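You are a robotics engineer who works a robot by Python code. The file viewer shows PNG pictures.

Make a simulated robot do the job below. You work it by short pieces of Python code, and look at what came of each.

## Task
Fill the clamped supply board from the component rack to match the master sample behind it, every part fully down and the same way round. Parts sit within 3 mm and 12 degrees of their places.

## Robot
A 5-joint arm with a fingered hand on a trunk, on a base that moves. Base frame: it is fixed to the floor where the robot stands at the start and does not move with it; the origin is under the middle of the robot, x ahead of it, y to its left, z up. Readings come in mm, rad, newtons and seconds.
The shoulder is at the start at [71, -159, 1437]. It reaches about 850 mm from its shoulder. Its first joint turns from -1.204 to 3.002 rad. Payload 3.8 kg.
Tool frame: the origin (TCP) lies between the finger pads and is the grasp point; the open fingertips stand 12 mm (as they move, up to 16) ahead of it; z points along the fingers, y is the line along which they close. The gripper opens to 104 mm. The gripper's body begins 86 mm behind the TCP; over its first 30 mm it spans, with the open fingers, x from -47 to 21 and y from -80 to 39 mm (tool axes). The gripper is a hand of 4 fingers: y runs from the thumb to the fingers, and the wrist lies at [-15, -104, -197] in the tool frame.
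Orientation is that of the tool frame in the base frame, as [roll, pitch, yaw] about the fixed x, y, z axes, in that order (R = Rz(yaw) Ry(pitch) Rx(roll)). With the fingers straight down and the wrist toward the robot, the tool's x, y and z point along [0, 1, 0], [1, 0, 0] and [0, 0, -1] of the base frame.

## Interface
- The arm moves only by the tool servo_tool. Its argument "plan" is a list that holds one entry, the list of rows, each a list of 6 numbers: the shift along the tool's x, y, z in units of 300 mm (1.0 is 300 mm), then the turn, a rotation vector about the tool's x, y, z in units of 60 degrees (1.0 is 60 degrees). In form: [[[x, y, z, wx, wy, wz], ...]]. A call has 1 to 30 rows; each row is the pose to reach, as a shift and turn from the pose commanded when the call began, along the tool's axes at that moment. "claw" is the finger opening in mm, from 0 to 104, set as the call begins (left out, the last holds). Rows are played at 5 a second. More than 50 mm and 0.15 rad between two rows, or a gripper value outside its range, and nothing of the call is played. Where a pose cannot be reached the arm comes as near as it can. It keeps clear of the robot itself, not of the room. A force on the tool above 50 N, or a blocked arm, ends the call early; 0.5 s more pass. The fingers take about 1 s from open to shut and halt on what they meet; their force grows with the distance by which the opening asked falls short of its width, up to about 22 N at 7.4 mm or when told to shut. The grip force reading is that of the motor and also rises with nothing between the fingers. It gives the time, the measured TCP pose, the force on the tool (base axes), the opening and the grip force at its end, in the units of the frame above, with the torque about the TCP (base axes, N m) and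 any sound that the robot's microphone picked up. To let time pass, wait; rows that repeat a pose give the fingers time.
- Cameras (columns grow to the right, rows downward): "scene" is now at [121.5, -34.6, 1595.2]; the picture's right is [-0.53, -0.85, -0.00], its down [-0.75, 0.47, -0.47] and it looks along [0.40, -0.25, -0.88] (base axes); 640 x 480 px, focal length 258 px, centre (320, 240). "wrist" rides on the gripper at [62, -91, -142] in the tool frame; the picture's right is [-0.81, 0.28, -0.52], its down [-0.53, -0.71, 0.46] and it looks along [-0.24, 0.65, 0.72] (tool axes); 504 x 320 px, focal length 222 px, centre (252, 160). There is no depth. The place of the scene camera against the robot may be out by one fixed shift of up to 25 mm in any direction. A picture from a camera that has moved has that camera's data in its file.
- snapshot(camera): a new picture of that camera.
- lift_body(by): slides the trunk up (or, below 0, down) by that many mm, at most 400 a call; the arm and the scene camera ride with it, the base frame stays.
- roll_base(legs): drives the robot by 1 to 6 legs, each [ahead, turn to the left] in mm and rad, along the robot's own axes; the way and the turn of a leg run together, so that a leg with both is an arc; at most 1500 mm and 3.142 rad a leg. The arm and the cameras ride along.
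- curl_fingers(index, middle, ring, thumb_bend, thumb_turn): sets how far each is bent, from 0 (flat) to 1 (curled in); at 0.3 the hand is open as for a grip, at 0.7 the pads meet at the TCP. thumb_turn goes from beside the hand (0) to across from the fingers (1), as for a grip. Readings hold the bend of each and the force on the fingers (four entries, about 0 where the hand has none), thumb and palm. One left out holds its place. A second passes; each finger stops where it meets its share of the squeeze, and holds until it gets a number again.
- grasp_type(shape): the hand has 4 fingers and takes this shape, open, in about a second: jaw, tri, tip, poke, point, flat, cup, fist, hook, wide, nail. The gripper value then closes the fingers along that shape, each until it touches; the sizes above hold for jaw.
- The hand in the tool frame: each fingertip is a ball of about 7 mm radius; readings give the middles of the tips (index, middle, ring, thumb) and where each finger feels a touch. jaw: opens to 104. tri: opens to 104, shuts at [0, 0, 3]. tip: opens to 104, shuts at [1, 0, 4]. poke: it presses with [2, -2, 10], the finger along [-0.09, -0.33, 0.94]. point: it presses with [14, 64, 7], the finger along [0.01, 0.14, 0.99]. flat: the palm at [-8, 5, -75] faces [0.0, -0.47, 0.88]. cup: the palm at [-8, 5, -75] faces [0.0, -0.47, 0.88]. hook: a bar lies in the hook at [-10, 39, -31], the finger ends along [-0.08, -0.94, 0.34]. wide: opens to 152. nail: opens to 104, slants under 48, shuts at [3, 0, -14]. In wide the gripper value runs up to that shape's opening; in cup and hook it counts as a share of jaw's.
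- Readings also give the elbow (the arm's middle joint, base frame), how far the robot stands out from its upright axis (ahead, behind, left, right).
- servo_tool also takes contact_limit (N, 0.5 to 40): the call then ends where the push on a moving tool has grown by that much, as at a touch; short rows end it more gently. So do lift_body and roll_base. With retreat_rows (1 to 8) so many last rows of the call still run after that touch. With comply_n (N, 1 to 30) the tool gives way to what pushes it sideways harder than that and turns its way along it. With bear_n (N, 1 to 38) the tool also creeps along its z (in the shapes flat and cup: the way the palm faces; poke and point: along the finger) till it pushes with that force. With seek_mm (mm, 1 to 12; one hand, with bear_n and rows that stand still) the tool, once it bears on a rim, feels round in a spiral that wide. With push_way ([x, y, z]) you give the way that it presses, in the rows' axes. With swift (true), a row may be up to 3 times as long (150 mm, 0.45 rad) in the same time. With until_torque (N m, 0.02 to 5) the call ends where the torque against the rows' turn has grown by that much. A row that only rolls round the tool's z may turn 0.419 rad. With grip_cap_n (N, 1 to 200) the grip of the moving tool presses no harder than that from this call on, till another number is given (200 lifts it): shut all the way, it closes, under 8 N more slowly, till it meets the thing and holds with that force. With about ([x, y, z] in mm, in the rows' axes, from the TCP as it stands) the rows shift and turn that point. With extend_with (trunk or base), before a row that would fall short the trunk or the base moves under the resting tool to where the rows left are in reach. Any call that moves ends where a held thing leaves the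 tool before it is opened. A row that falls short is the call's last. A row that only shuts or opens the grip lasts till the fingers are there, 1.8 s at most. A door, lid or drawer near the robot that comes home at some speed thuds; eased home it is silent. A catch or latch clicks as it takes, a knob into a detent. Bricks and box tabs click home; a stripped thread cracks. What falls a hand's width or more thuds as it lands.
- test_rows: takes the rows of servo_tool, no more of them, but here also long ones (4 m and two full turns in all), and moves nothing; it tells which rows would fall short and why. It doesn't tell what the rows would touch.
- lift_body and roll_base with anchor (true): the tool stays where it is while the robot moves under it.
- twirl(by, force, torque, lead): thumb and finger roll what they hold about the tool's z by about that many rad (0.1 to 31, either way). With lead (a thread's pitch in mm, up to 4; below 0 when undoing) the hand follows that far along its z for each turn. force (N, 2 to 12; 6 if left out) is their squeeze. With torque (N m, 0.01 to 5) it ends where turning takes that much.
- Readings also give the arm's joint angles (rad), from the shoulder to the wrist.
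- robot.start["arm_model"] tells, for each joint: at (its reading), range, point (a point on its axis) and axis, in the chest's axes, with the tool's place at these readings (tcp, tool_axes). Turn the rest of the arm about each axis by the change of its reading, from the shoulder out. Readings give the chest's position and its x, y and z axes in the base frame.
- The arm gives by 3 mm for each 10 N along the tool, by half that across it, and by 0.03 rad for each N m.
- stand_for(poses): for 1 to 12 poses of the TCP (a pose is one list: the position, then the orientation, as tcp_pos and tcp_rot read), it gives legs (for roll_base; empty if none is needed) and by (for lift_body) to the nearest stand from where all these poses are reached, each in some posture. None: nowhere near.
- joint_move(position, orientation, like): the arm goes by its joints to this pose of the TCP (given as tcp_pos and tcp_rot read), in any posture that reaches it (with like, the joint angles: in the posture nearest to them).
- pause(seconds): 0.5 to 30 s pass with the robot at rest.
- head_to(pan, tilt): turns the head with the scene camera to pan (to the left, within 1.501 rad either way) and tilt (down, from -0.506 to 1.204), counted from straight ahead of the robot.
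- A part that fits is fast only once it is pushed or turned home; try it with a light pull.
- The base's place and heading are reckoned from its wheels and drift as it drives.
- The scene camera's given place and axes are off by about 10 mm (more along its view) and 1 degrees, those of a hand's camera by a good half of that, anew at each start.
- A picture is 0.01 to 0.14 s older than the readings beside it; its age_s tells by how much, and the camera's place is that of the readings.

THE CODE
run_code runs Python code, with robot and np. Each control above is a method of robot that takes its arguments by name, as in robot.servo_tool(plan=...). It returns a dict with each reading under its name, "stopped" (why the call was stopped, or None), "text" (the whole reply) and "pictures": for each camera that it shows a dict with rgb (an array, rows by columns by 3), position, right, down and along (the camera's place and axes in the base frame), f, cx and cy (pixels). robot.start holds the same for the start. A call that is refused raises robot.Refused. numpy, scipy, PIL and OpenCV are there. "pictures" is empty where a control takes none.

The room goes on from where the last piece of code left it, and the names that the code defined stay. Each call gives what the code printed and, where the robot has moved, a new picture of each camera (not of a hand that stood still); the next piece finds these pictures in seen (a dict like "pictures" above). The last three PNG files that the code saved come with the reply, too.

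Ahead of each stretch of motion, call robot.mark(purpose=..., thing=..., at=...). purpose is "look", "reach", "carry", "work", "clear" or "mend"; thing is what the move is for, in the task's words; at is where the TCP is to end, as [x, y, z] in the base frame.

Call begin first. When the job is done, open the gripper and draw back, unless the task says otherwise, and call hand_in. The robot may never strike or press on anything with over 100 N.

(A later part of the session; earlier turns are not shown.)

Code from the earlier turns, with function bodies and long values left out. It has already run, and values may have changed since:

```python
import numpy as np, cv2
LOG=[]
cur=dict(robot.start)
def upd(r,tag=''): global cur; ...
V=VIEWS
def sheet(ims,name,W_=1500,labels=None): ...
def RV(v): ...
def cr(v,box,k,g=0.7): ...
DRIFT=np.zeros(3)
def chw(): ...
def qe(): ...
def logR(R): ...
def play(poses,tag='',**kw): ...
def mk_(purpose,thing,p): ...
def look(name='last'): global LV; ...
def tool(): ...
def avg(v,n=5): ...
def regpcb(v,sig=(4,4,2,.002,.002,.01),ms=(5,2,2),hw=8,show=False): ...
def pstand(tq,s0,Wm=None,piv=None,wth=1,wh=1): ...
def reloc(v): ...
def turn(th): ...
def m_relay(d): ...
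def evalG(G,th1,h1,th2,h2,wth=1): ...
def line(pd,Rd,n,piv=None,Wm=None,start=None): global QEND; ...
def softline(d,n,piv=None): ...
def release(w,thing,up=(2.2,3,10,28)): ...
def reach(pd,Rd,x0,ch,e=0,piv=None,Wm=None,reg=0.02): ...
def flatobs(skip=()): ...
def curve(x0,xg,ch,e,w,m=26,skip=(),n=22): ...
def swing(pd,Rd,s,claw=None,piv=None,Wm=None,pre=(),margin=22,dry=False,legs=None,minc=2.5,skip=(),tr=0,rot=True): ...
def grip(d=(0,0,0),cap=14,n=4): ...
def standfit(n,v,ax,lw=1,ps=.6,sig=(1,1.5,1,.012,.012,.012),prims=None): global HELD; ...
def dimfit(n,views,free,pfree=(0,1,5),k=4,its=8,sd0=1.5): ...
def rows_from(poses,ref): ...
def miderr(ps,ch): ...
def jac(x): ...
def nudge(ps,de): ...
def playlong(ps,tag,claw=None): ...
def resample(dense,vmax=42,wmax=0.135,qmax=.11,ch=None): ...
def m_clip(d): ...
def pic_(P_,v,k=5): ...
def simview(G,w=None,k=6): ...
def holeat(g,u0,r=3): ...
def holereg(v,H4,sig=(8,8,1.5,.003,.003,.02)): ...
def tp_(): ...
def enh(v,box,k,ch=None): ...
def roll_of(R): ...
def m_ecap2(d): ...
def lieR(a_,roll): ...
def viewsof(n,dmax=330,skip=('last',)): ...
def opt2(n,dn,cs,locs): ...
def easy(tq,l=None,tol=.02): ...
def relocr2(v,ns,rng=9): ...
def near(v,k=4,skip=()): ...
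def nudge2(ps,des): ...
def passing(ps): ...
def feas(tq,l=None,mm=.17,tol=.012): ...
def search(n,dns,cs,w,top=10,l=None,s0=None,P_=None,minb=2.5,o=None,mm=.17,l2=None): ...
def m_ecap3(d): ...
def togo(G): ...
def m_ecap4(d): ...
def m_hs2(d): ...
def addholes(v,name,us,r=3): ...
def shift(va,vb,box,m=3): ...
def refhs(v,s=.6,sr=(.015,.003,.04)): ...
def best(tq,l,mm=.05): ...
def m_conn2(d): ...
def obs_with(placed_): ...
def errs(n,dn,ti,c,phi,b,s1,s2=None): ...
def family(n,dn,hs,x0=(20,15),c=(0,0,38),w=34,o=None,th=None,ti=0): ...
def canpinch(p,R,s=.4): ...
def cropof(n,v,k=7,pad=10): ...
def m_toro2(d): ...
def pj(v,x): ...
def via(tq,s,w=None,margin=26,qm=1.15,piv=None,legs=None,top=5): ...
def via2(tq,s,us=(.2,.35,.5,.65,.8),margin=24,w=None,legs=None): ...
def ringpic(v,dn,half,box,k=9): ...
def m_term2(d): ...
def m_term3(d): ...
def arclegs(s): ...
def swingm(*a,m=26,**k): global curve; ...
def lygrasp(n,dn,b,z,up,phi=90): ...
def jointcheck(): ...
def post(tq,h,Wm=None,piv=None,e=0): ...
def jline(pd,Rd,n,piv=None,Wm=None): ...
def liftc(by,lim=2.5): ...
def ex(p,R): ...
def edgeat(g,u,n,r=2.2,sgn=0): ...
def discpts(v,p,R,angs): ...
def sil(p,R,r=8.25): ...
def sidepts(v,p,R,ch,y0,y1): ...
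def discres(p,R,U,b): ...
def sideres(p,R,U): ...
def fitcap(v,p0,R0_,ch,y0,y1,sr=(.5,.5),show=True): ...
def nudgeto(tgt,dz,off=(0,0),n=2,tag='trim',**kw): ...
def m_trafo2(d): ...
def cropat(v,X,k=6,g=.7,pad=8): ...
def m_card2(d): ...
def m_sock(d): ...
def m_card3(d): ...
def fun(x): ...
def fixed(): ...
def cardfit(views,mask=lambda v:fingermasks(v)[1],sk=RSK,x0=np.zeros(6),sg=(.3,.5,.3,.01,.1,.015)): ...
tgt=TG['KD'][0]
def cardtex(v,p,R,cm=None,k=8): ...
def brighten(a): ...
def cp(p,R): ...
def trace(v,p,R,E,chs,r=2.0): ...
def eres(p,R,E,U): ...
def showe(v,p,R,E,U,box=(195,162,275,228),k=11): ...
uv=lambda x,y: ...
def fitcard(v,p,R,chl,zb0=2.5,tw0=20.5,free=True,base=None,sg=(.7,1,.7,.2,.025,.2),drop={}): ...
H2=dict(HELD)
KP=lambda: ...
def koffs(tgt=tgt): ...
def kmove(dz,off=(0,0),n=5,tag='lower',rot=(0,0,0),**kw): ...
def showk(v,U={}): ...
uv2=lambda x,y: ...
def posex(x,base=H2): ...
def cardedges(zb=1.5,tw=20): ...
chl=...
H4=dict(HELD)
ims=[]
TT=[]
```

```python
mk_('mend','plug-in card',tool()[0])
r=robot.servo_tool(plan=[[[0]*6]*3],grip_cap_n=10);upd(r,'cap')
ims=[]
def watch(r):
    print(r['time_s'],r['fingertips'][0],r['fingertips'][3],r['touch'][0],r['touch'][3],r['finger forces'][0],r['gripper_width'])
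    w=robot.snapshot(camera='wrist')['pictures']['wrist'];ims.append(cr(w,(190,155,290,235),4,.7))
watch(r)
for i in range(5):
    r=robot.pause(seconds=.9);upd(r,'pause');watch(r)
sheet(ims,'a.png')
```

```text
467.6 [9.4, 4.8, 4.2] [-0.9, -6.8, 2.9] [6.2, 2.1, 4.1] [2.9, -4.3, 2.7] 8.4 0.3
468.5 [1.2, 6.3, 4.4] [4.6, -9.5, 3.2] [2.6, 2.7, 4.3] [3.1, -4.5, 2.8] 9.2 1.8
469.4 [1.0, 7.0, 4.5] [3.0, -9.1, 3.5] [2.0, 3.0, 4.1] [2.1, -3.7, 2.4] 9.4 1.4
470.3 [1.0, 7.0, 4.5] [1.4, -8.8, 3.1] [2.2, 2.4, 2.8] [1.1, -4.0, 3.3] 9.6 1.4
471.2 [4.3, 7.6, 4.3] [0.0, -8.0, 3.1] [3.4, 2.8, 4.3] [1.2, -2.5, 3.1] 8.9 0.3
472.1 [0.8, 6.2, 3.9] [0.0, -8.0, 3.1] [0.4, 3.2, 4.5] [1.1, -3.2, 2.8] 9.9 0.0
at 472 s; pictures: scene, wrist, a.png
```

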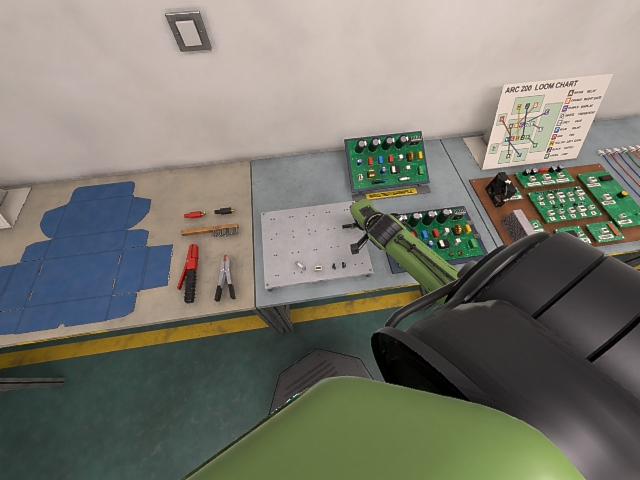

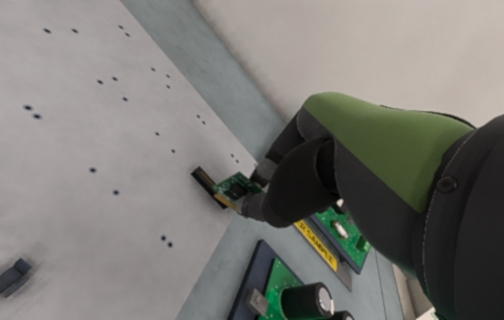

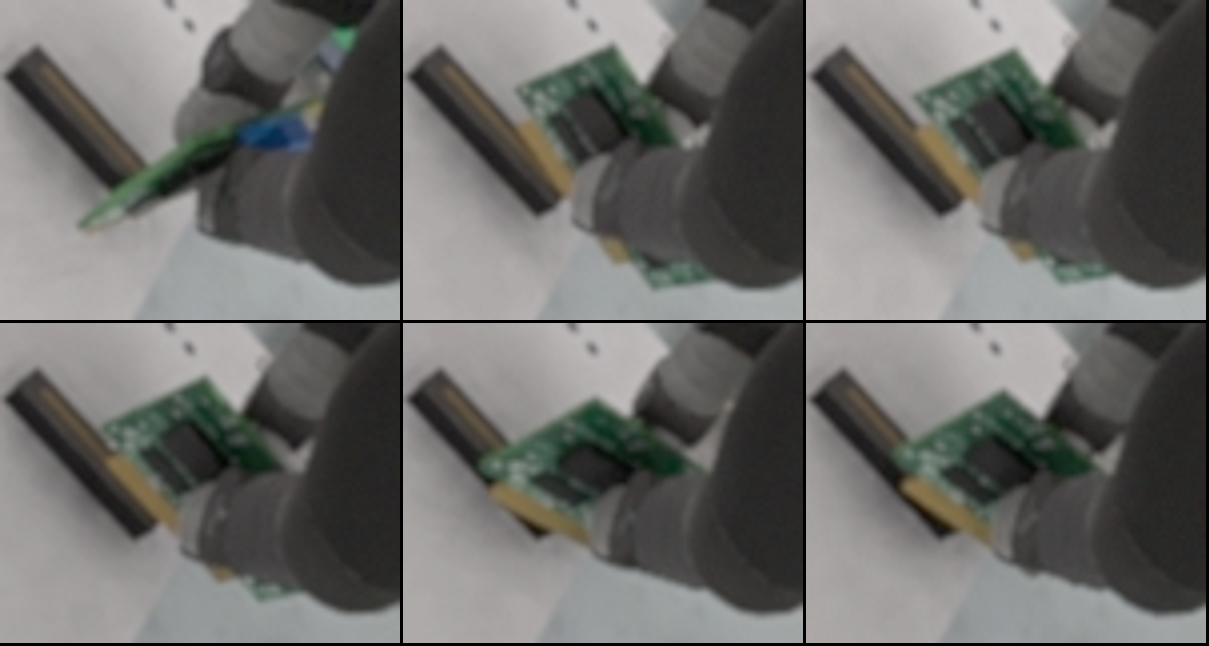

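```python
ims=[]
for i in range(9):
    r=robot.pause(seconds=.5);upd(r,'pause');watch(r)
sheet(ims,'a.png')
```

```text
472.6 [0.8, 6.2, 3.9] [0.0, -8.0, 3.1] [0.3, 2.9, 3.6] [1.0, -2.9, 2.2] 9.8 0.0
473.1 [0.8, 6.2, 3.9] [0.0, -8.0, 3.1] [0.8, 2.6, 3.9] [0.5, -2.9, 2.7] 9.9 0.0
473.6 [0.8, 6.2, 3.9] [0.0, -8.0, 3.1] [1.0, 3.0, 4.3] [1.5, -2.8, 2.7] 9.9 0.0
474.1 [0.8, 6.2, 3.9] [0.0, -8.0, 3.1] [1.4, 3.1, 4.0] [1.2, -3.5, 3.0] 9.9 0.0
474.6 [0.8, 6.2, 3.9] [0.0, -8.0, 3.1] [1.4, 3.1, 3.3] [1.0, -2.6, 2.8] 9.9 0.0
475.1 [0.8, 6.2, 3.9] [0.0, -8.0, 3.1] [1.7, 3.2, 3.7] [0.5, -2.6, 3.0] 9.9 0.0
475.6 [0.8, 6.2, 3.9] [0.0, -8.0, 3.1] [2.2, 3.0, 3.5] [0.0, -2.5, 3.1] 10.0 0.0
476.1 [0.8, 6.2, 3.9] [0.0, -8.0, 3.1] [1.0, 3.1, 4.3] [1.4, -3.2, 2.4] 10.0 0.0
476.6 [0.8, 6.2, 3.9] [0.0, -8.0, 3.1] [0.8, 3.2, 4.1] [1.0, -2.7, 3.2] 9.9 0.0
at 477 s; pictures: scene, wrist, a.png
```

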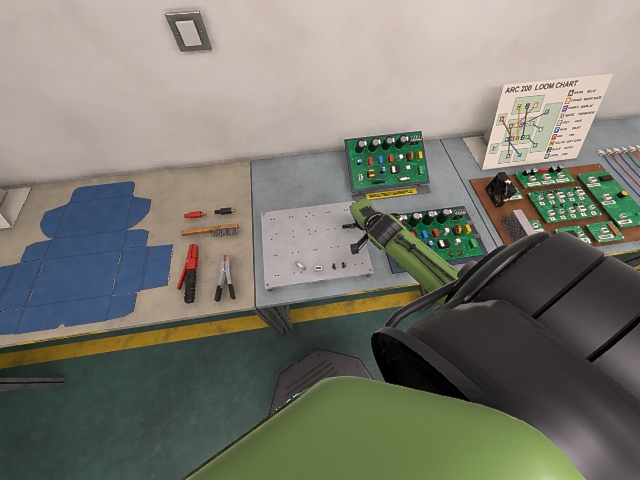

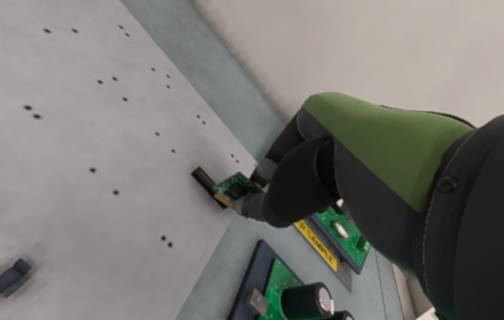

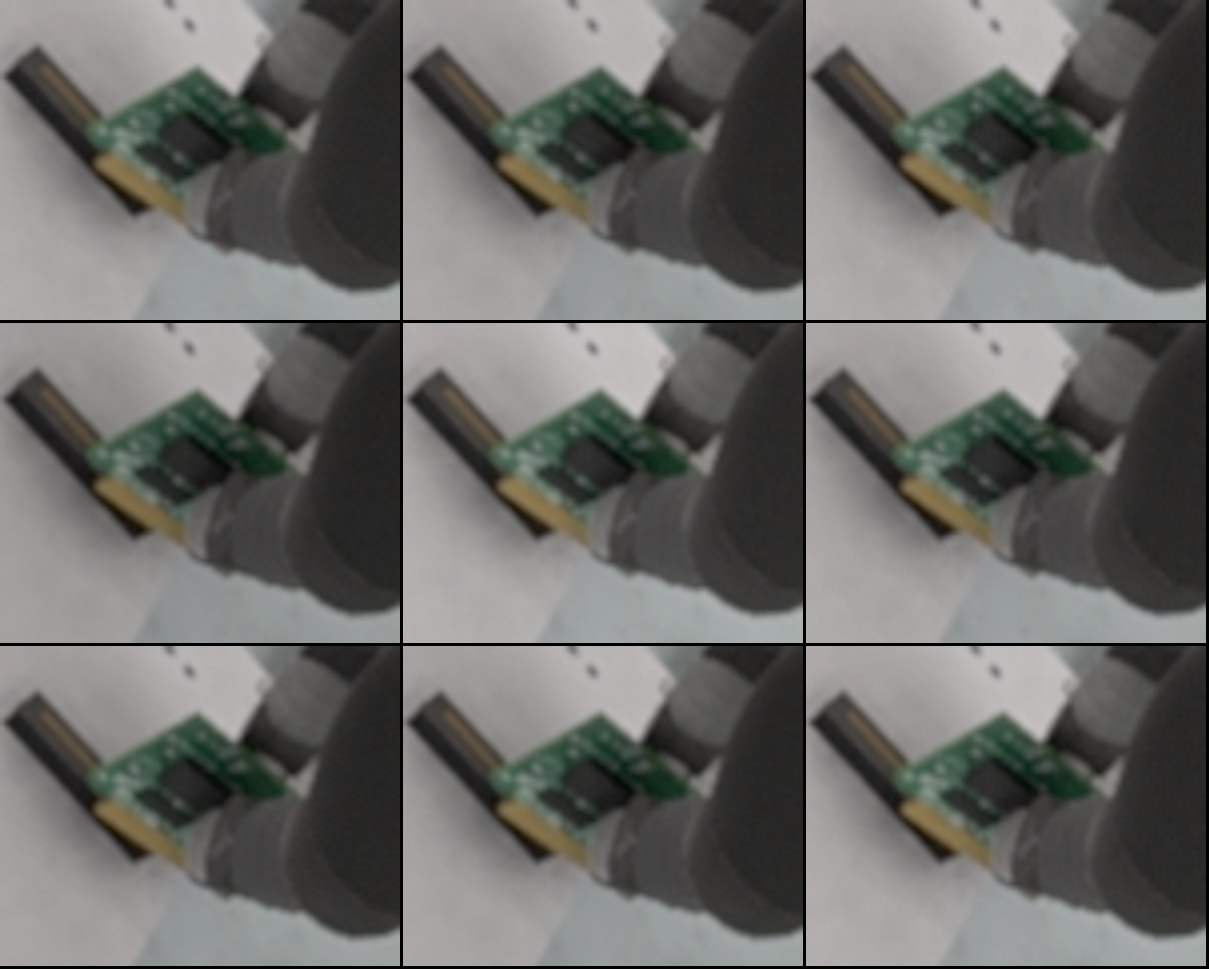

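```python
w=robot.snapshot(camera='wrist')['pictures']['wrist'];print(LV.keys() if isinstance(LV,dict) else type(LV))
v=avg(LV,8);V['KDs']=v
print(v['rd']['time_s'] if isinstance(v['rd'],dict) else v['rd'])
def mixH(a,b,u):return a['p']+u*(b['p']-a['p']),RV(logR(b['R']@a['R'].T)*u)@a['R']
ims=[]
for u in(.15,.3):
    p,R=mixH(H2,H4,u);ims.append(showe(v,p,R,cardedges(2.3,20.2),{}))
sheet(ims,'a.png')
```

```text
dict_keys(['position', 'right', 'down', 'along', 'f', 'cx', 'cy', 'age_s', 'rgb', 'rd', 'drift', 'dp'])
462.4
at 477 s; pictures: a.png
```

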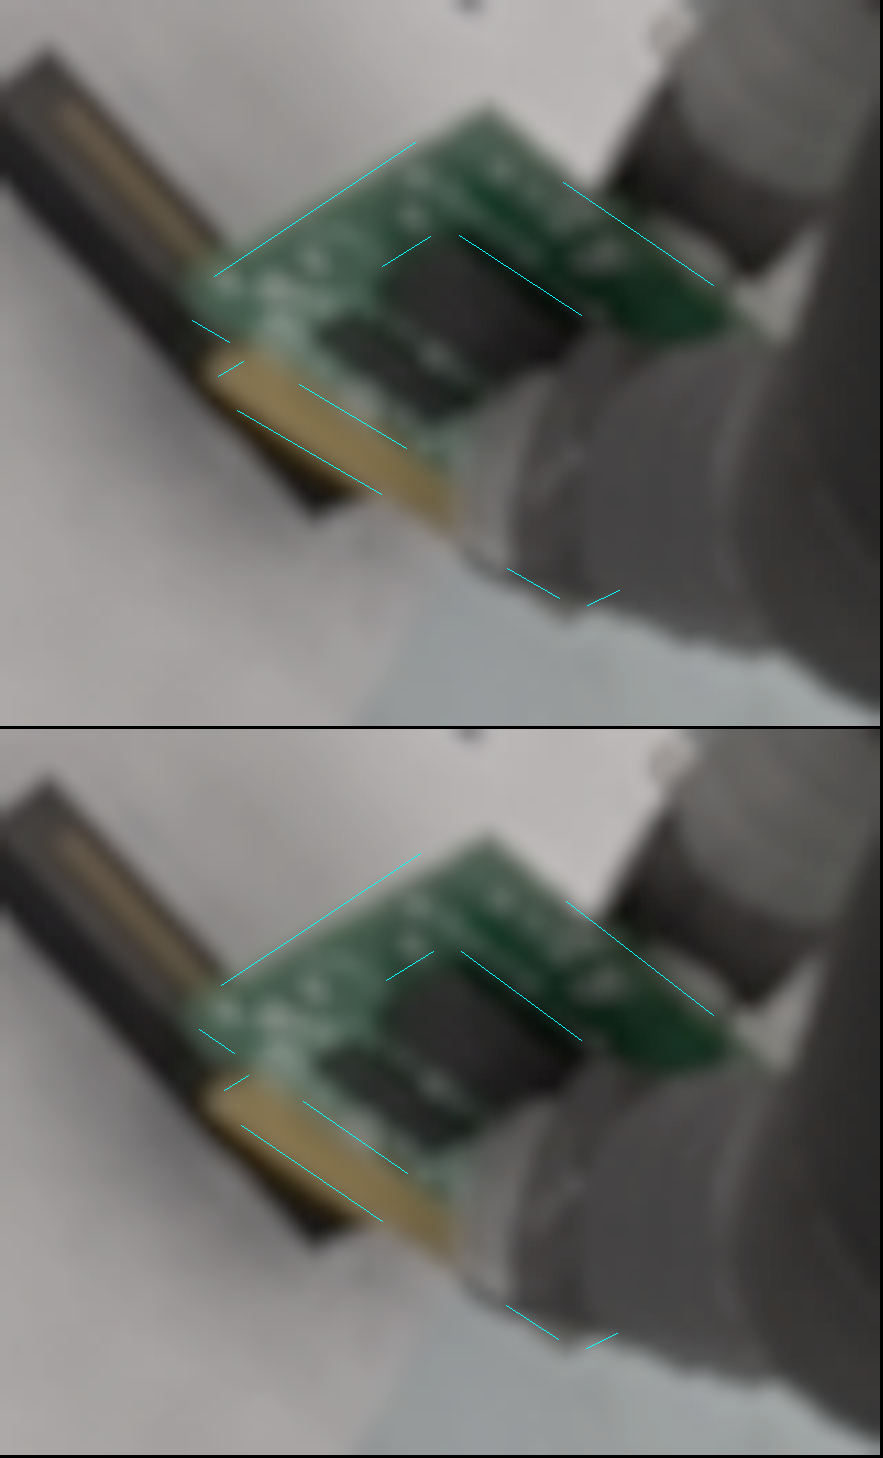

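```python
def fresh(v,n=10):
    v=dict(v);S=[robot.snapshot(camera='wrist')['pictures']['wrist']['rgb'].astype(float) for i in range(n)]
    v['rgb']=np.mean(S,0).astype(v['rgb'].dtype) if v['rgb'].dtype==np.uint8 else np.mean(S,0);v['rd']=dict(cur);return v
v=fresh(LV);V['KDs']=v;LV=v
p,R=mixH(H2,H4,.15)
ch2={k:chl[k] for k in('side','top','ict','ics','tb','tt')};ch2.update(sh=(0,1,0),te=(1,0,0))
p5,R5,x5,im=fitcard(v,p,R,ch2,2.3,20.2,free=False,base=H2)
sheet([im,cr(v,(195,162,275,228),11,.7)],'a.png')
print(p5,R5)
print(cardedges(2.3,20.2))
```

```text
shift [ 0.27 -0.28 -0.08] turn [1.9 1.9 7.3] sd [0.9 0.6 0.8] zb,tw [ 2.3 20.2] [0.01 0.01] {'side': -0.51, 'top': -0.22, 'ict': -0.01, 'ics': -0.08, 'tb': 0.12, 'tt': 0.43, 'sh': -0.55, 'te': 0.12} [-0.9  0.2] tongue [ 3.16 -1.53 32.08]
[ 3.66 -1.94 34.28] [[ 0.07  0.97 -0.22]
 [ 0.98 -0.03  0.18]
 [ 0.17 -0.23 -0.96]]
{'side': ((0.8, np.float64(27.71219958477016), 13), (0.8, np.float64(27.71219958477016), 37)), 'top': ((0.8, 18, np.float64(41.92445319724028)), (0.8, 3, np.float64(41.92445319724028))), 'sh': ((-0.8, 26.5, np.float64(9.177539958890764)), (-0.8, 23, np.float64(9.177539958890764))), 'tb': ((-0.8, 17, 2.3), (-0.8, 2, 2.3)), 'tb2': ((-0.8, -12, 2.3), (-0.8, -18, 2.3)), 'tt': ((-0.8, 16, np.float64(9.177539958890764)), (-0.8, 5, np.float64(9.177539958890764))), 'te': ((0, 20.2, 3.8), (0, 20.2, 7)), 'te2': ((-0.8, -20.2, 3.5), (-0.8, -20.2, 7.5)), 'ict': ((-0.8, 20, 33.2), (-0.8, 8, 33.2)), 'ics': ((-0.8, 21.3, 26), (-0.8, 21.3, 31.5))}
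at 477 s; pictures: a.png
```

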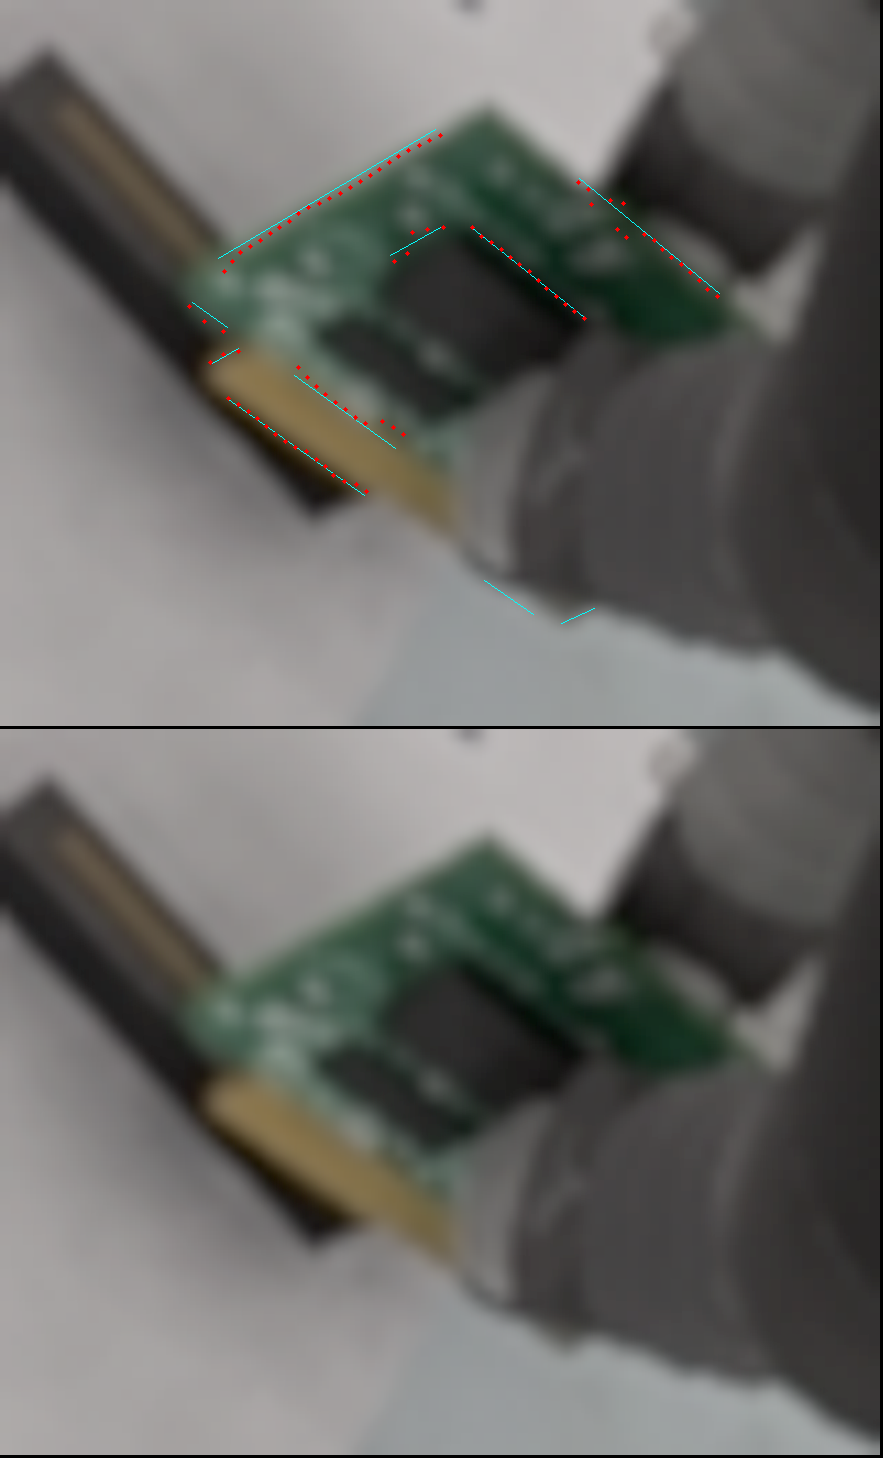

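```python
H5=dict(n='KD',p=p5,R=R5);HELD=dict(H5)
for rx in(0,-3):
    Rp=tgt[1]@RV(np.radians([rx,0,0]));Rd=Rp@HELD['R'].T;pd=tgt[0]+tgt[1]@[0,0,8.5]-Rd@KP()
    print(rx,pd,pstand((pd,Rd),(0,1435),piv=KP(),wh=100))
print(tool(),DRIFT,cur['robot x, y, heading'])
```

```text
stand (-1,-77,-0.9,1435) [-0.28  0.52  1.45 -0.41  0.4 ] [0. 0. 0.]
0 [ 395.39 -498.61  840.24] [  -0.87  -77.1    -0.02 1435.  ]
stand (-1,-77,-6.1,1435) [-0.19  0.42  1.43 -0.44  0.19] [0. 0. 0.]
-3 [ 395.54 -496.97  839.98] [  -0.87  -77.1    -0.11 1435.  ]
(array([ 532.79, -301.1 ,  888.1 ]), array([[-0.13,  0.97,  0.2 ],
       [ 0.98,  0.16, -0.15],
       [-0.18,  0.18, -0.97]])) [-0.78  1.01  0.  ] [2.9, -76.4, 0.323]
at 477 s; pictures: none, as the robot has not moved
```

```python
Rp=tgt[1]@RV(np.radians([-2.5,0,0]));Rd=Rp@HELD['R'].T;pd=tgt[0]+tgt[1]@[0,0,8.5]-Rd@KP()
s=pstand((pd,Rd),(0,1435),piv=KP(),wh=100)
mk_('carry','plug-in card',pd)
th=s[2]-cur['robot x, y, heading'][2];print(th)
r=turn(th)
print(cur['fingertips'][0],cur['fingertips'][3],cur['finger forces'],cur['robot x, y, heading'])
v=avg(LV,8);V['KDv2']=v;print(v['rd']['time_s']);print(reloc(v));koffs()
sheet([showk(v)],'a.png')
```

```text
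stand (-1,-77,-5.1,1435) [-0.2   0.44  1.44 -0.44  0.23] [0. 0. 0.]
-0.4122025357569158
turn -42.4 None stand (-1,-77,-23.8,1435) wanted -23.6
[0.8, 6.2, 3.9] [1.8, -8.0, 3.4] [9.7, 0.0, 0.1, 0.0, 9.7, 0.1] [-1.3, -73.2, -0.406]
479.2
regpcb [ 1.91 -0.63 -0.49] [-0.2  0.   0.7] n 16 res 0.13
drift [1.5 0.5] -0.49 stand (1,-77,-23.8,1435)
[ 1.91 -0.63 -0.49 -0.    0.    0.  ]
tongue ends vs slot top [[-136.78, -119.92, 46.88], [-154.26, -115.87, 45.43]] tilt/yaw [  2.1  -0.3 -25.9]
at 479 s; pictures: scene, wrist, a.png
```

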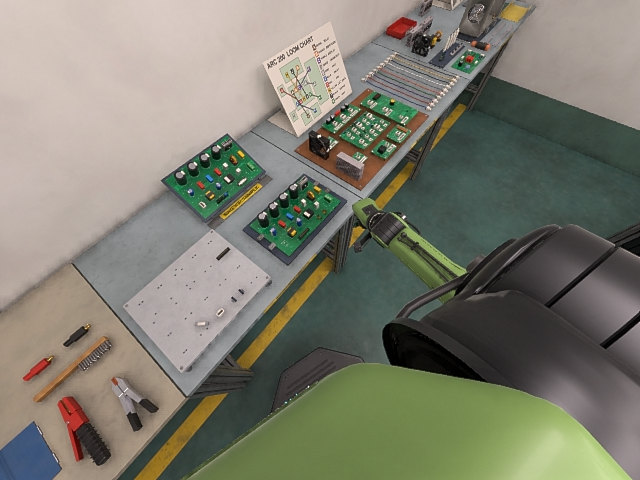

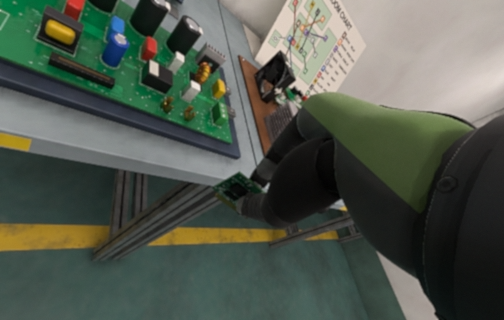

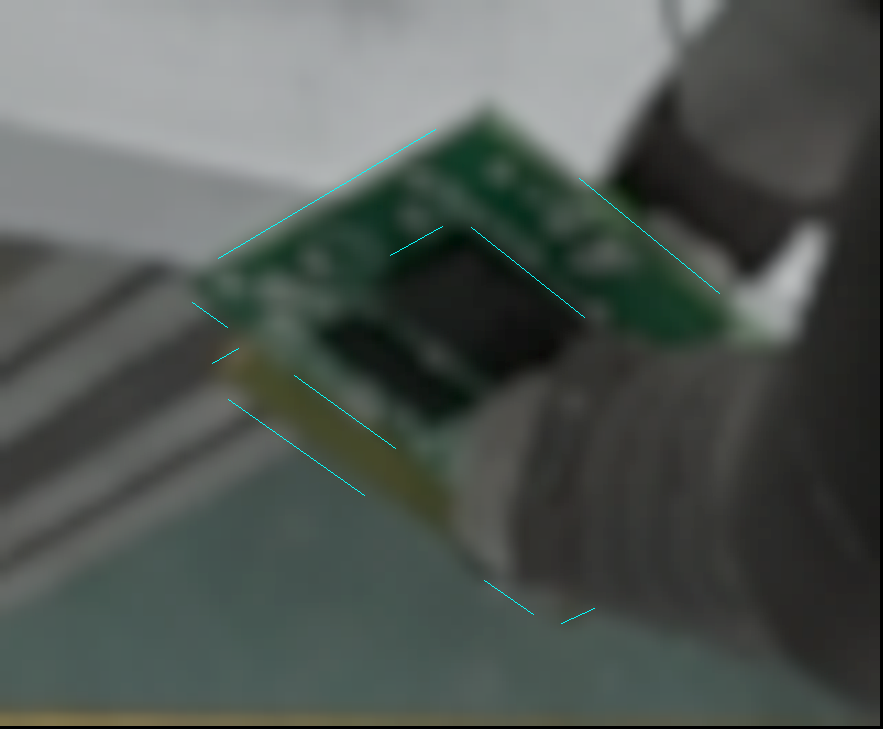

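```python
mk_('mend','plug-in card',pd+[0,0,47])
r=turn(s[2])
print(cur['fingertips'][0],cur['fingertips'][3],cur['finger forces'],cur['robot x, y, heading'])
v=avg(LV,8);V['KDv2']=v;print(v['rd']['time_s']);print(reloc(v));koffs()
sheet([showk(v)],'a.png')
```

```text
turn 18.6 None stand (0,-77,-5.5,1435) wanted -5.1
[0.8, 6.2, 3.9] [1.8, -8.0, 3.4] [9.7, 0.0, 0.0, 0.1, 9.7, 0.0] [-1.3, -73.3, -0.096]
480.7
regpcb [-0.43  0.11 -0.32] [-0.1  0.  -1.7] n 43 res 0.06
drift [0.7 1. ] -0.27 stand (-0,-77,-5.6,1435)
[-0.43  0.11 -0.32 -0.    0.   -0.  ]
tongue ends vs slot top [[0.44, -1.07, 47.19], [-4.94, -0.68, 45.69]] tilt/yaw [ 2.2  0.  -7.7]
at 481 s; pictures: scene, wrist, a.png
```

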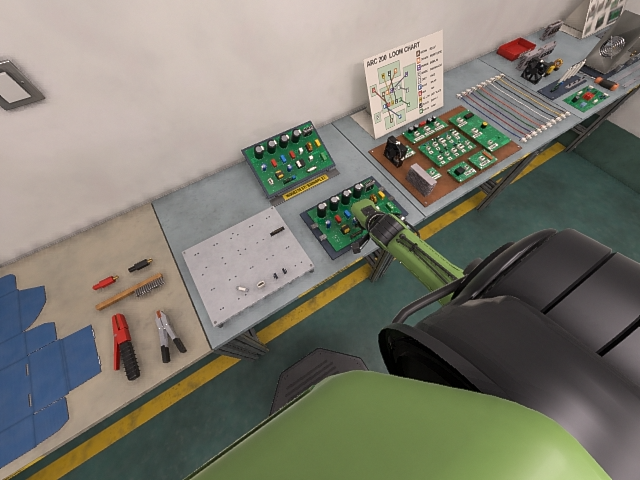

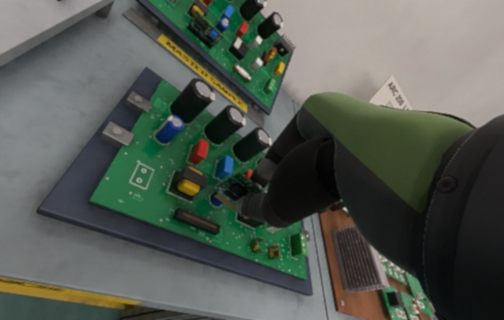

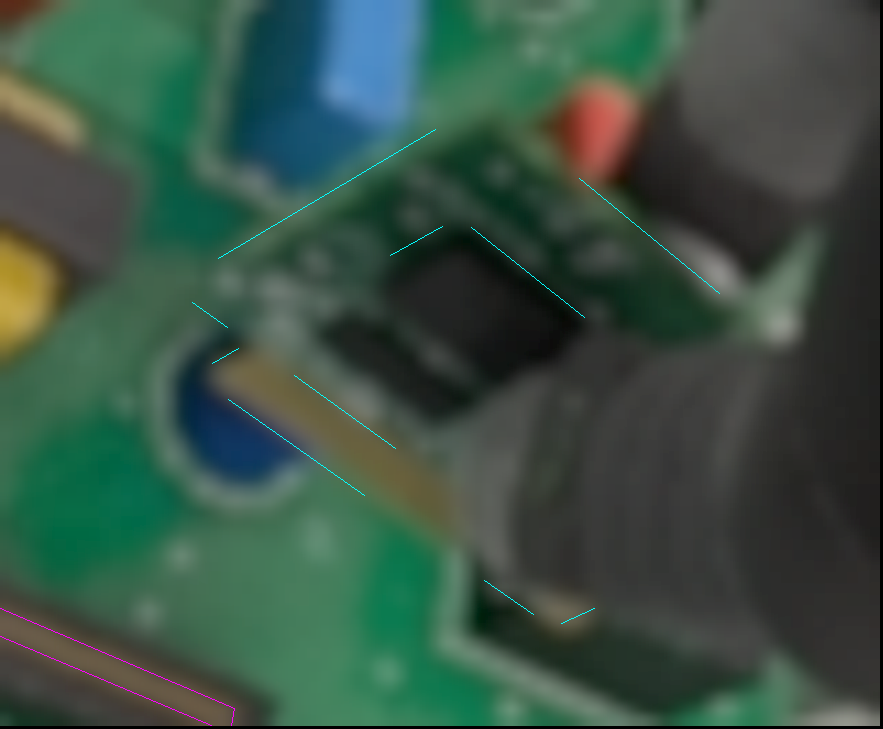

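```python
mk_('carry','plug-in card',pd)
r=kmove(4.2,n=6,rot=(-2.5,0,0))
print(cur['fingertips'][0],cur['fingertips'][3],cur['finger forces'],cur['contact_force'],r['stopped'])
v=avg(LV,10);V['KDp1']=v;print(regpcb(v));koffs()
sheet([showk(v),cr(v,(195,162,275,228),11,.7)],'a.png')
```

```text
left [-0.2 -0.3 -0.1] {'pcb': (11.8, 5), 'TR': (19.8, 3), 'table': (21.8, 5)}
[lower] t 482.4 rows 6 stop None tcp [ 394.8 -497.1  844.1] err [-0.6  0.1 -0.1] [ 0.  0. -0.] F [-0.1, 0.4, -1.2] w 0.0 g 10.3 h 1435.0 {'touch': [[1.0, 3.8, 3.0], None, None, [1.1, -3.4, 3.1]], "joints allow a turn about the tool's z of": [0.0, 0.0]}
[0.8, 6.2, 3.9] [1.8, -8.0, 3.4] [9.7, 0.0, 0.0, 0.0, 9.6, 0.0] [-0.1, 0.4, -1.2] None
regpcb [ 0.84 -0.21  0.1 ] [-0.1  0.1  1.4] n 43 res 0.04
[ 0.84 -0.21  0.1  -0.    0.    0.  ]
tongue ends vs slot top [[0.36, 0.0, 3.26], [0.34, 0.05, 5.09]] tilt/yaw [-2.6 -0.3 -0. ]
at 482 s; pictures: scene, wrist, a.png
```

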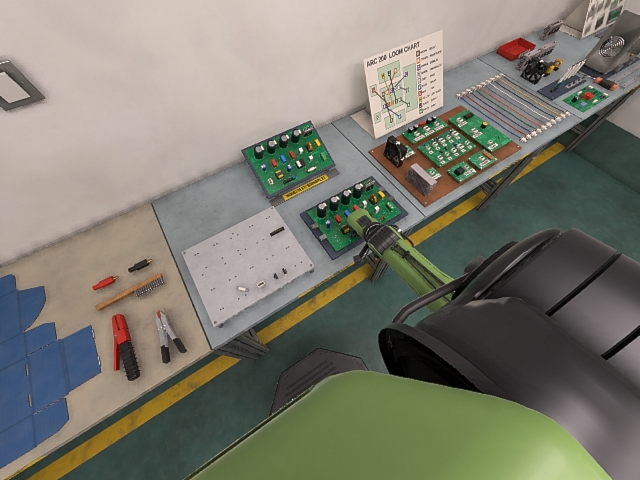

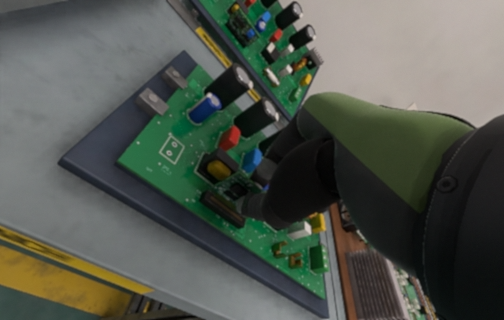

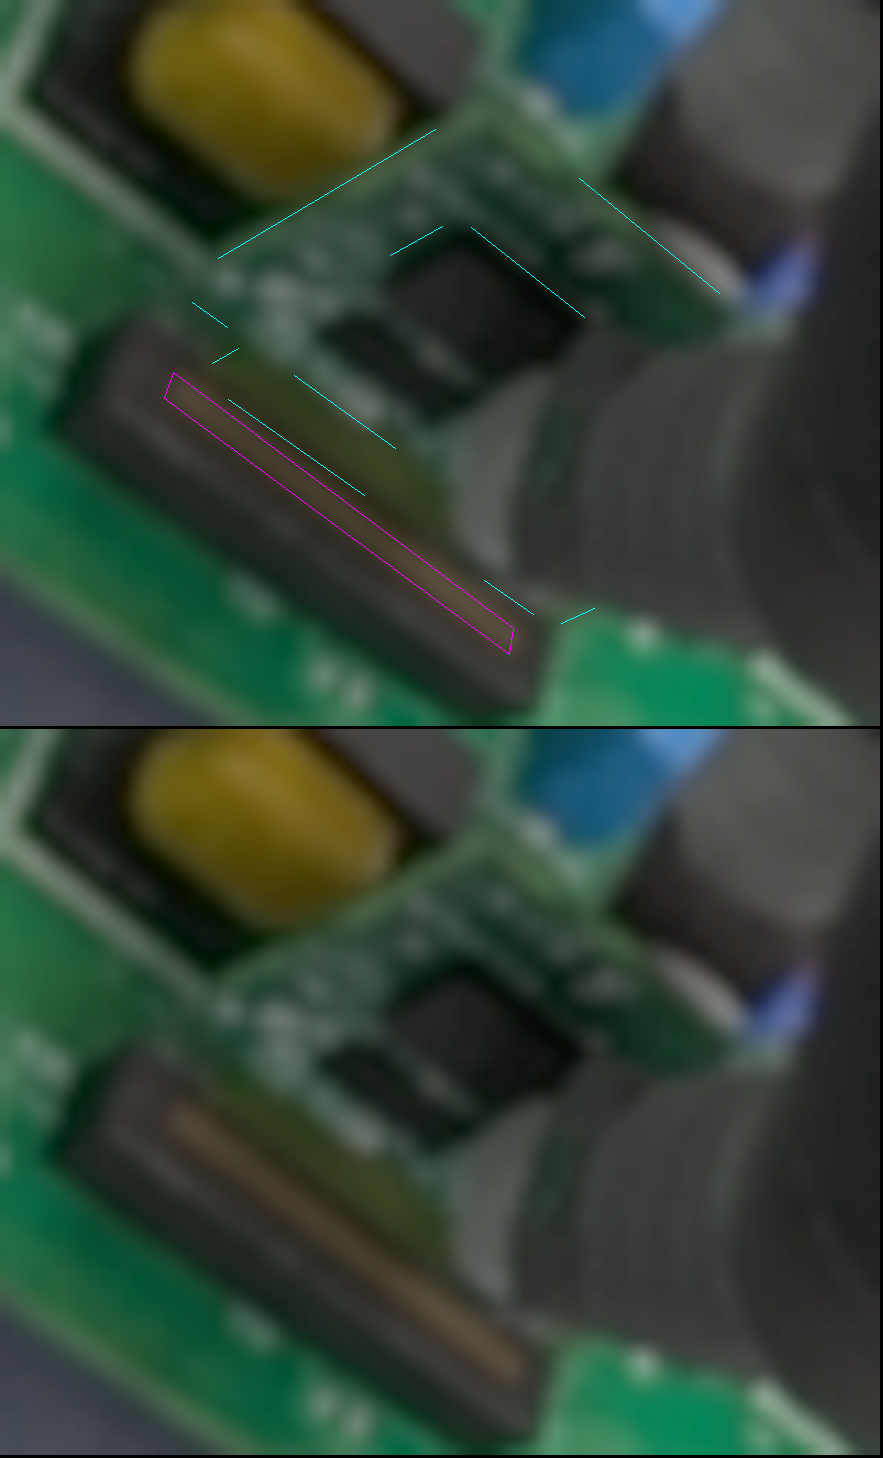

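```python
mk_('carry','plug-in card',pd-[0,0,6])
r=kmove(-4.2,n=[.25,.45,.65,.85,1],rot=(-2.3,0,0),tag='peck',contact_limit=2.5)
print(cur['fingertips'][0],cur['fingertips'][3],cur['finger forces'],cur['contact_force'],r['stopped'],r.get('heard'))
v=avg(LV,10);V['KDp2']=v;print(regpcb(v));koffs()
sheet([showk(v),cr(v,(195,162,275,228),11,.7)],'a.png')
```

```text
left [-0.2 -0.3 -0.1] {'pcb': (3.4, 4), 'table': (13.4, 4), 'TR': (15.6, 4)}
[peck] t 484.0 rows 5 stop stopped in row 5: the force on the tool changed by as much as was asked; the commanded pose now lies on the row's line, as far along as the tool got tcp [ 394.2 -498.1  838. ] err [-1.1 -0.9  2.1] [-0.1  0.1 -0. ] F [0.2, -0.1, -0.1] w 0.0 g 9.8 h 1435.0 {'touch': [[0.6, 3.1, 4.0], None, None, [0.8, -2.2, 2.9]], "joints allow a turn about the tool's z of": [0.0, 0.0], 'stopped in row 5': "the force on the tool changed by as much as was asked; the commanded pose now lies on the row's line, as far along as the tool got"}
[0.8, 6.2, 3.9] [0.1, -7.7, 3.2] [9.7, 0.1, 0.0, 0.0, 9.8, 0.0] [0.2, -0.1, -0.1] stopped in row 5: the force on the tool changed by as much as was asked; the commanded pose now lies on the row's line, as far along as the tool got None
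regpcb [0.58 0.44 0.35] [-0.3  0.   1.8] n 43 res 0.07
[ 0.58  0.44  0.35 -0.    0.    0.  ]
tongue ends vs slot top [[-0.35, -0.4, -2.56], [-0.35, -0.36, -0.77]] tilt/yaw [-2.6 -0.3  0. ]
at 484 s; pictures: scene, wrist, a.png
```

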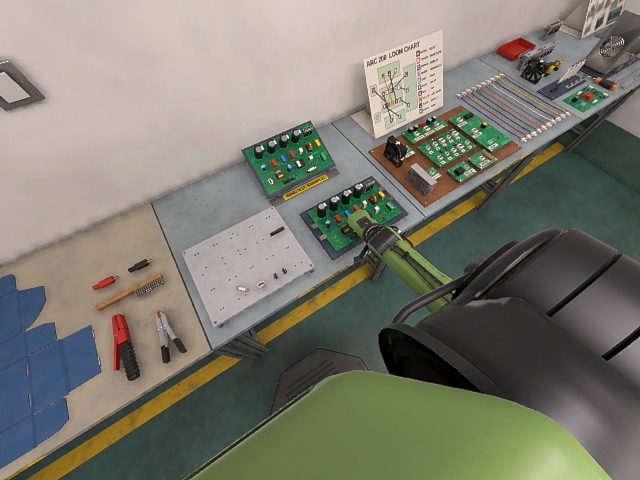

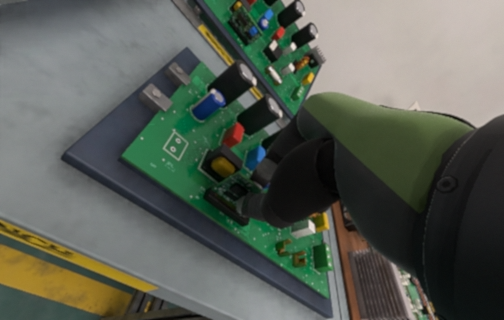

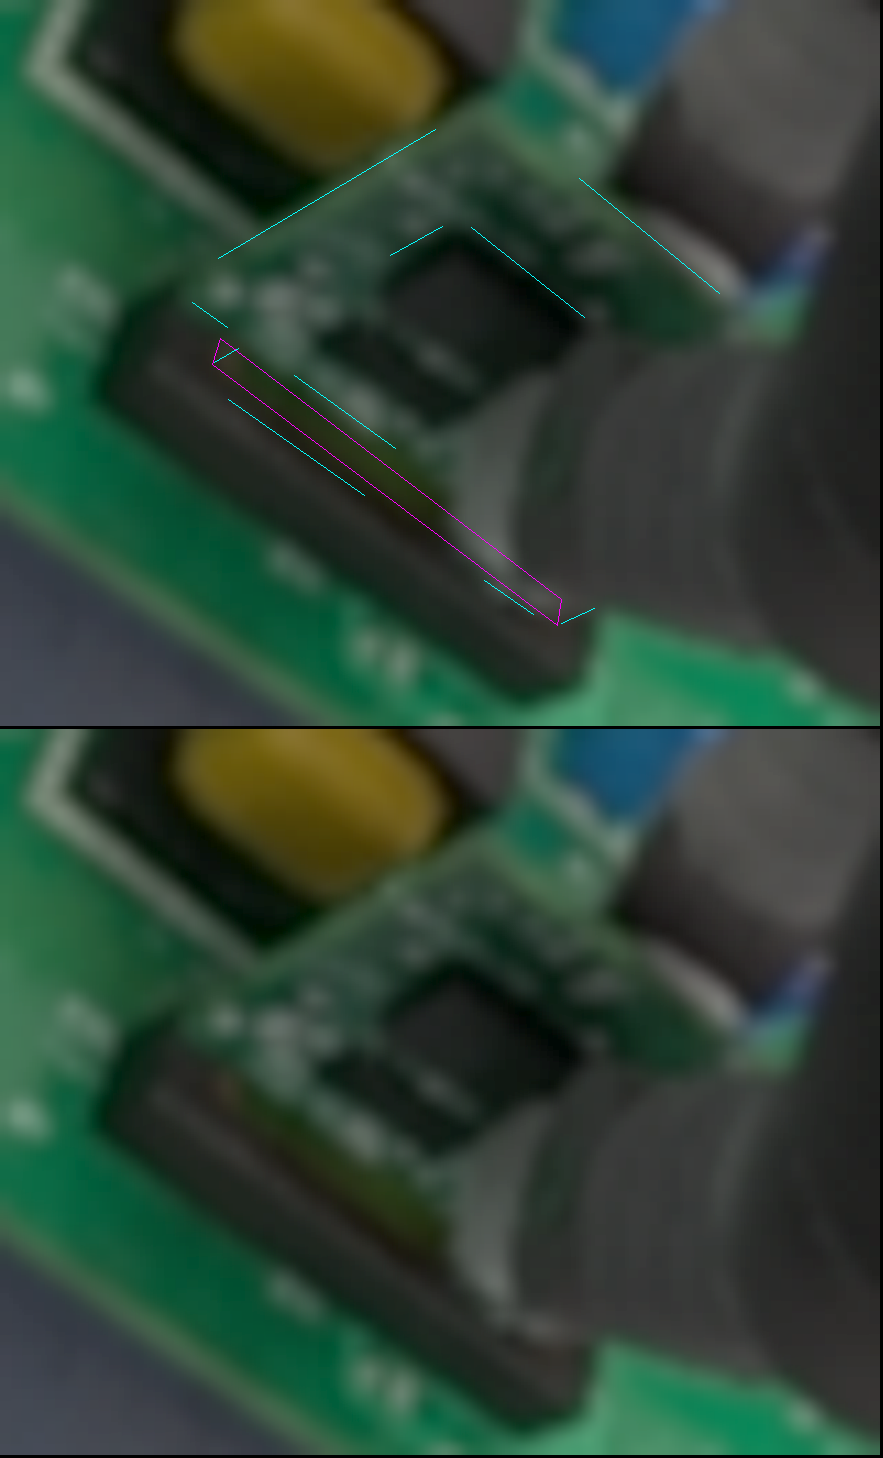

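```python
def enh(v,box,k=12,g=.5,lo=10,hi=110):
    a=v['rgb'].astype(np.float32)[box[1]:box[3],box[0]:box[2]];a=cv2.resize(a,None,fx=k,fy=k,interpolation=cv2.INTER_LANCZOS4);a=np.clip((a-lo)/(hi-lo),0,1)**g
    return (a*255).astype(np.uint8)
box=(197,166,272,230)
sheet([enh(V['KDp1'],box,g=.7),enh(V['KDp2'],box,g=.7)],'a.png')
# image motion of the card between both pictures
a=V['KDp1']['rgb'].astype(np.float32).mean(2);b=V['KDp2']['rgb'].astype(np.float32).mean(2)
for nm,(x0,y0,x1,y1) in dict(left=(213,183,226,193),chip=(226,182,244,198),top=(230,174,244,184),right=(244,181,256,190)).items():
    best_=None
    for dx in np.arange(-2,2.01,.1):
        for dy in np.arange(-2,2.01,.1):
            t=cv2.getRectSubPix(b,(x1-x0,y1-y0),((x0+x1-1)/2+dx,(y0+y1-1)/2+dy));s_=np.corrcoef(t.ravel(),a[y0:y1,x0:x1].ravel())[0,1]
            if best_ is None or s_>best_[0]:best_=(s_,dx,dy)
    print(nm,np.round(best_,2))
```

```text
left [ 0.94 -0.2   0.7 ]
chip [0.98 0.1  0.4 ]
top [ 0.91 -0.5   0.3 ]
right [ 0.98 -0.4  -0.1 ]
at 484 s; pictures: a.png
```

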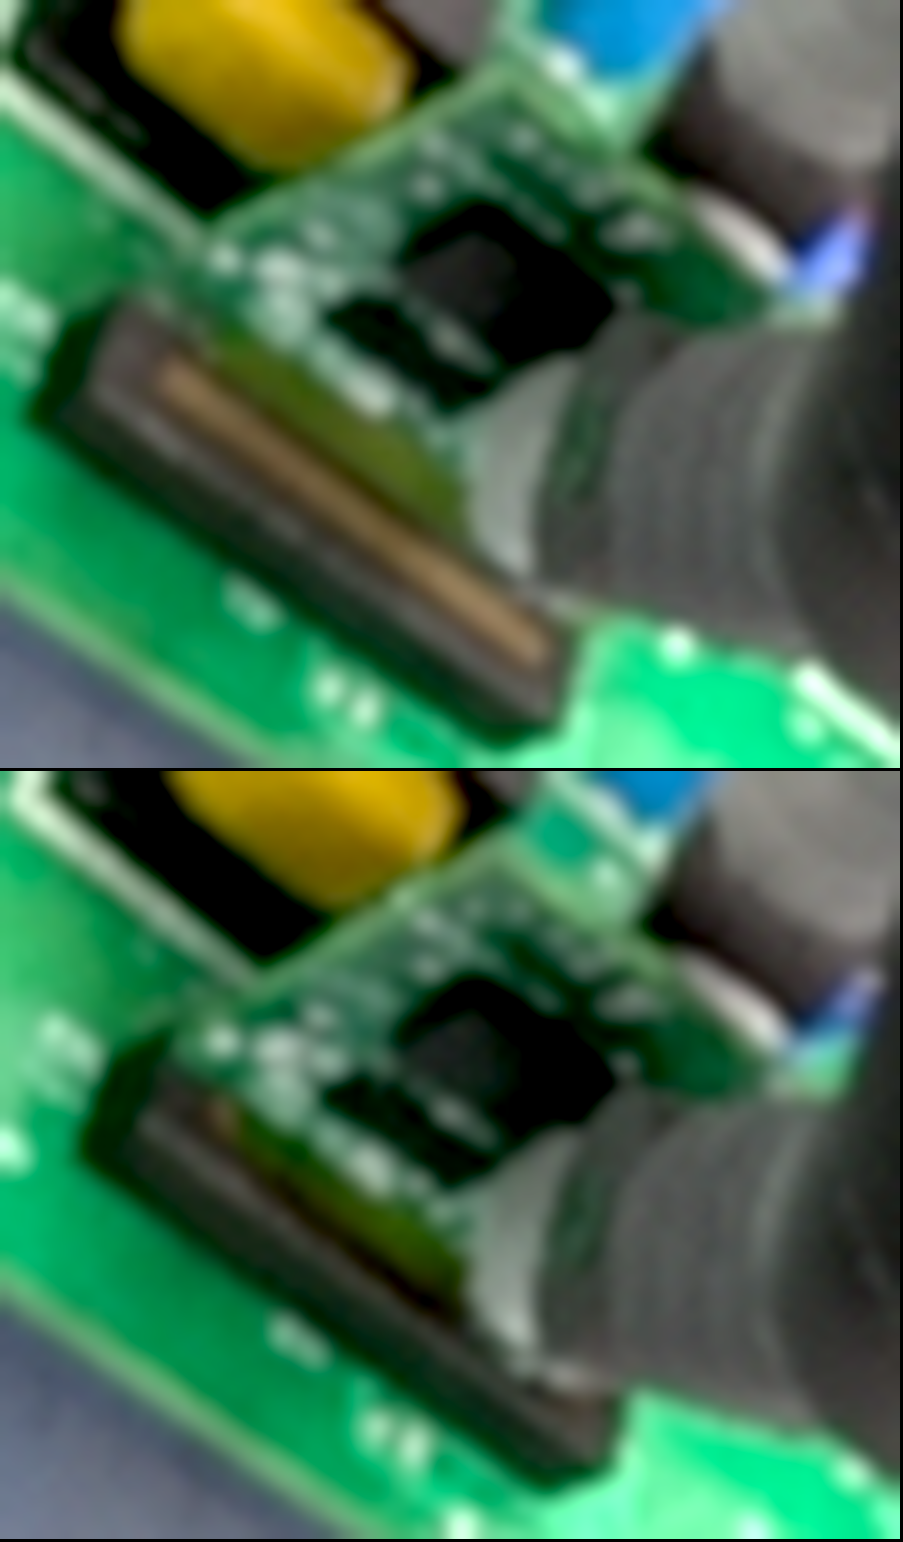

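```python
def kpath(way,rot=(0,0,0)):
    x,e=qe();ch=chw();Wm=np.diag([1,.5,1.5]);out=[]
    for ox,oy,dz,rx in way:
        Rp=tgt[1]@RV(np.radians([rx,0,0]));tip=tgt[0]+tgt[1]@[ox,oy,8.5+dz];Rd=Rp@HELD['R'].T
        x,p,R=reach(tip-Rd@KP(),Rd,x,ch,e,KP(),Wm);out.append((p,R))
    print('left',np.degrees(logR(out[-1][1]@Rd.T)).round(1));return out
mk_('work','plug-in card',pd-[0,0,6])
ps=kpath([(-.1,.55,-1.4,-2.4),(-.1,.55,-1.6,-2.4),(0,.5,-3,-2.3),(0,.4,-4.5,-2.2),(0,.3,-6,-2.1),(0,.3,-7.5,-2)])
r=play(ps,'press',contact_limit=5)
print(cur['fingertips'][0],cur['fingertips'][3],cur['finger forces'],cur['contact_force'],r['stopped'],r.get('heard'))
v=avg(LV,10);V['KDp3']=v;print(regpcb(v));koffs()
sheet([showk(v),enh(v,box,g=.7)],'a.png')
```

```text
left [-0.3 -0.5 -0.1]
[press] t 485.7 rows 6 stop stopped in row 6: the force on the tool changed by as much as was asked; the commanded pose now lies on the row's line, as far along as the tool got tcp [ 396.2 -495.7  836.9] err [1.  1.3 4.4] [-0.2 -0.   0.1] F [-0.7, 1.0, 2.2] w 0.0 g 10.3 h 1434.4 {'touch': [[0.9, 2.1, 4.3], None, None, [0.8, -3.7, 4.2]], "joints allow a turn about the tool's z of": [0.0, 0.0], 'stopped in row 6': "the force on the tool changed by as much as was asked; the commanded pose now lies on the row's line, as far along as the tool got"}
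[1.3, 7.0, 3.9] [0.8, -9.0, 2.9] [9.4, 0.1, 0.1, 0.1, 10.2, 0.0] [-0.7, 1.0, 2.2] stopped in row 6: the force on the tool changed by as much as was asked; the commanded pose now lies on the row's line, as far along as the tool got None
regpcb [ 0.2  -0.41  0.35] [-0.   0.   1.4] n 42 res 0.05
[ 0.2  -0.41  0.35 -0.    0.    0.  ]
tongue ends vs slot top [[1.26, 1.36, -3.58], [1.32, 1.39, -1.88]] tilt/yaw [-2.4 -0.6  0.1]
at 486 s; pictures: scene, wrist, a.png
```

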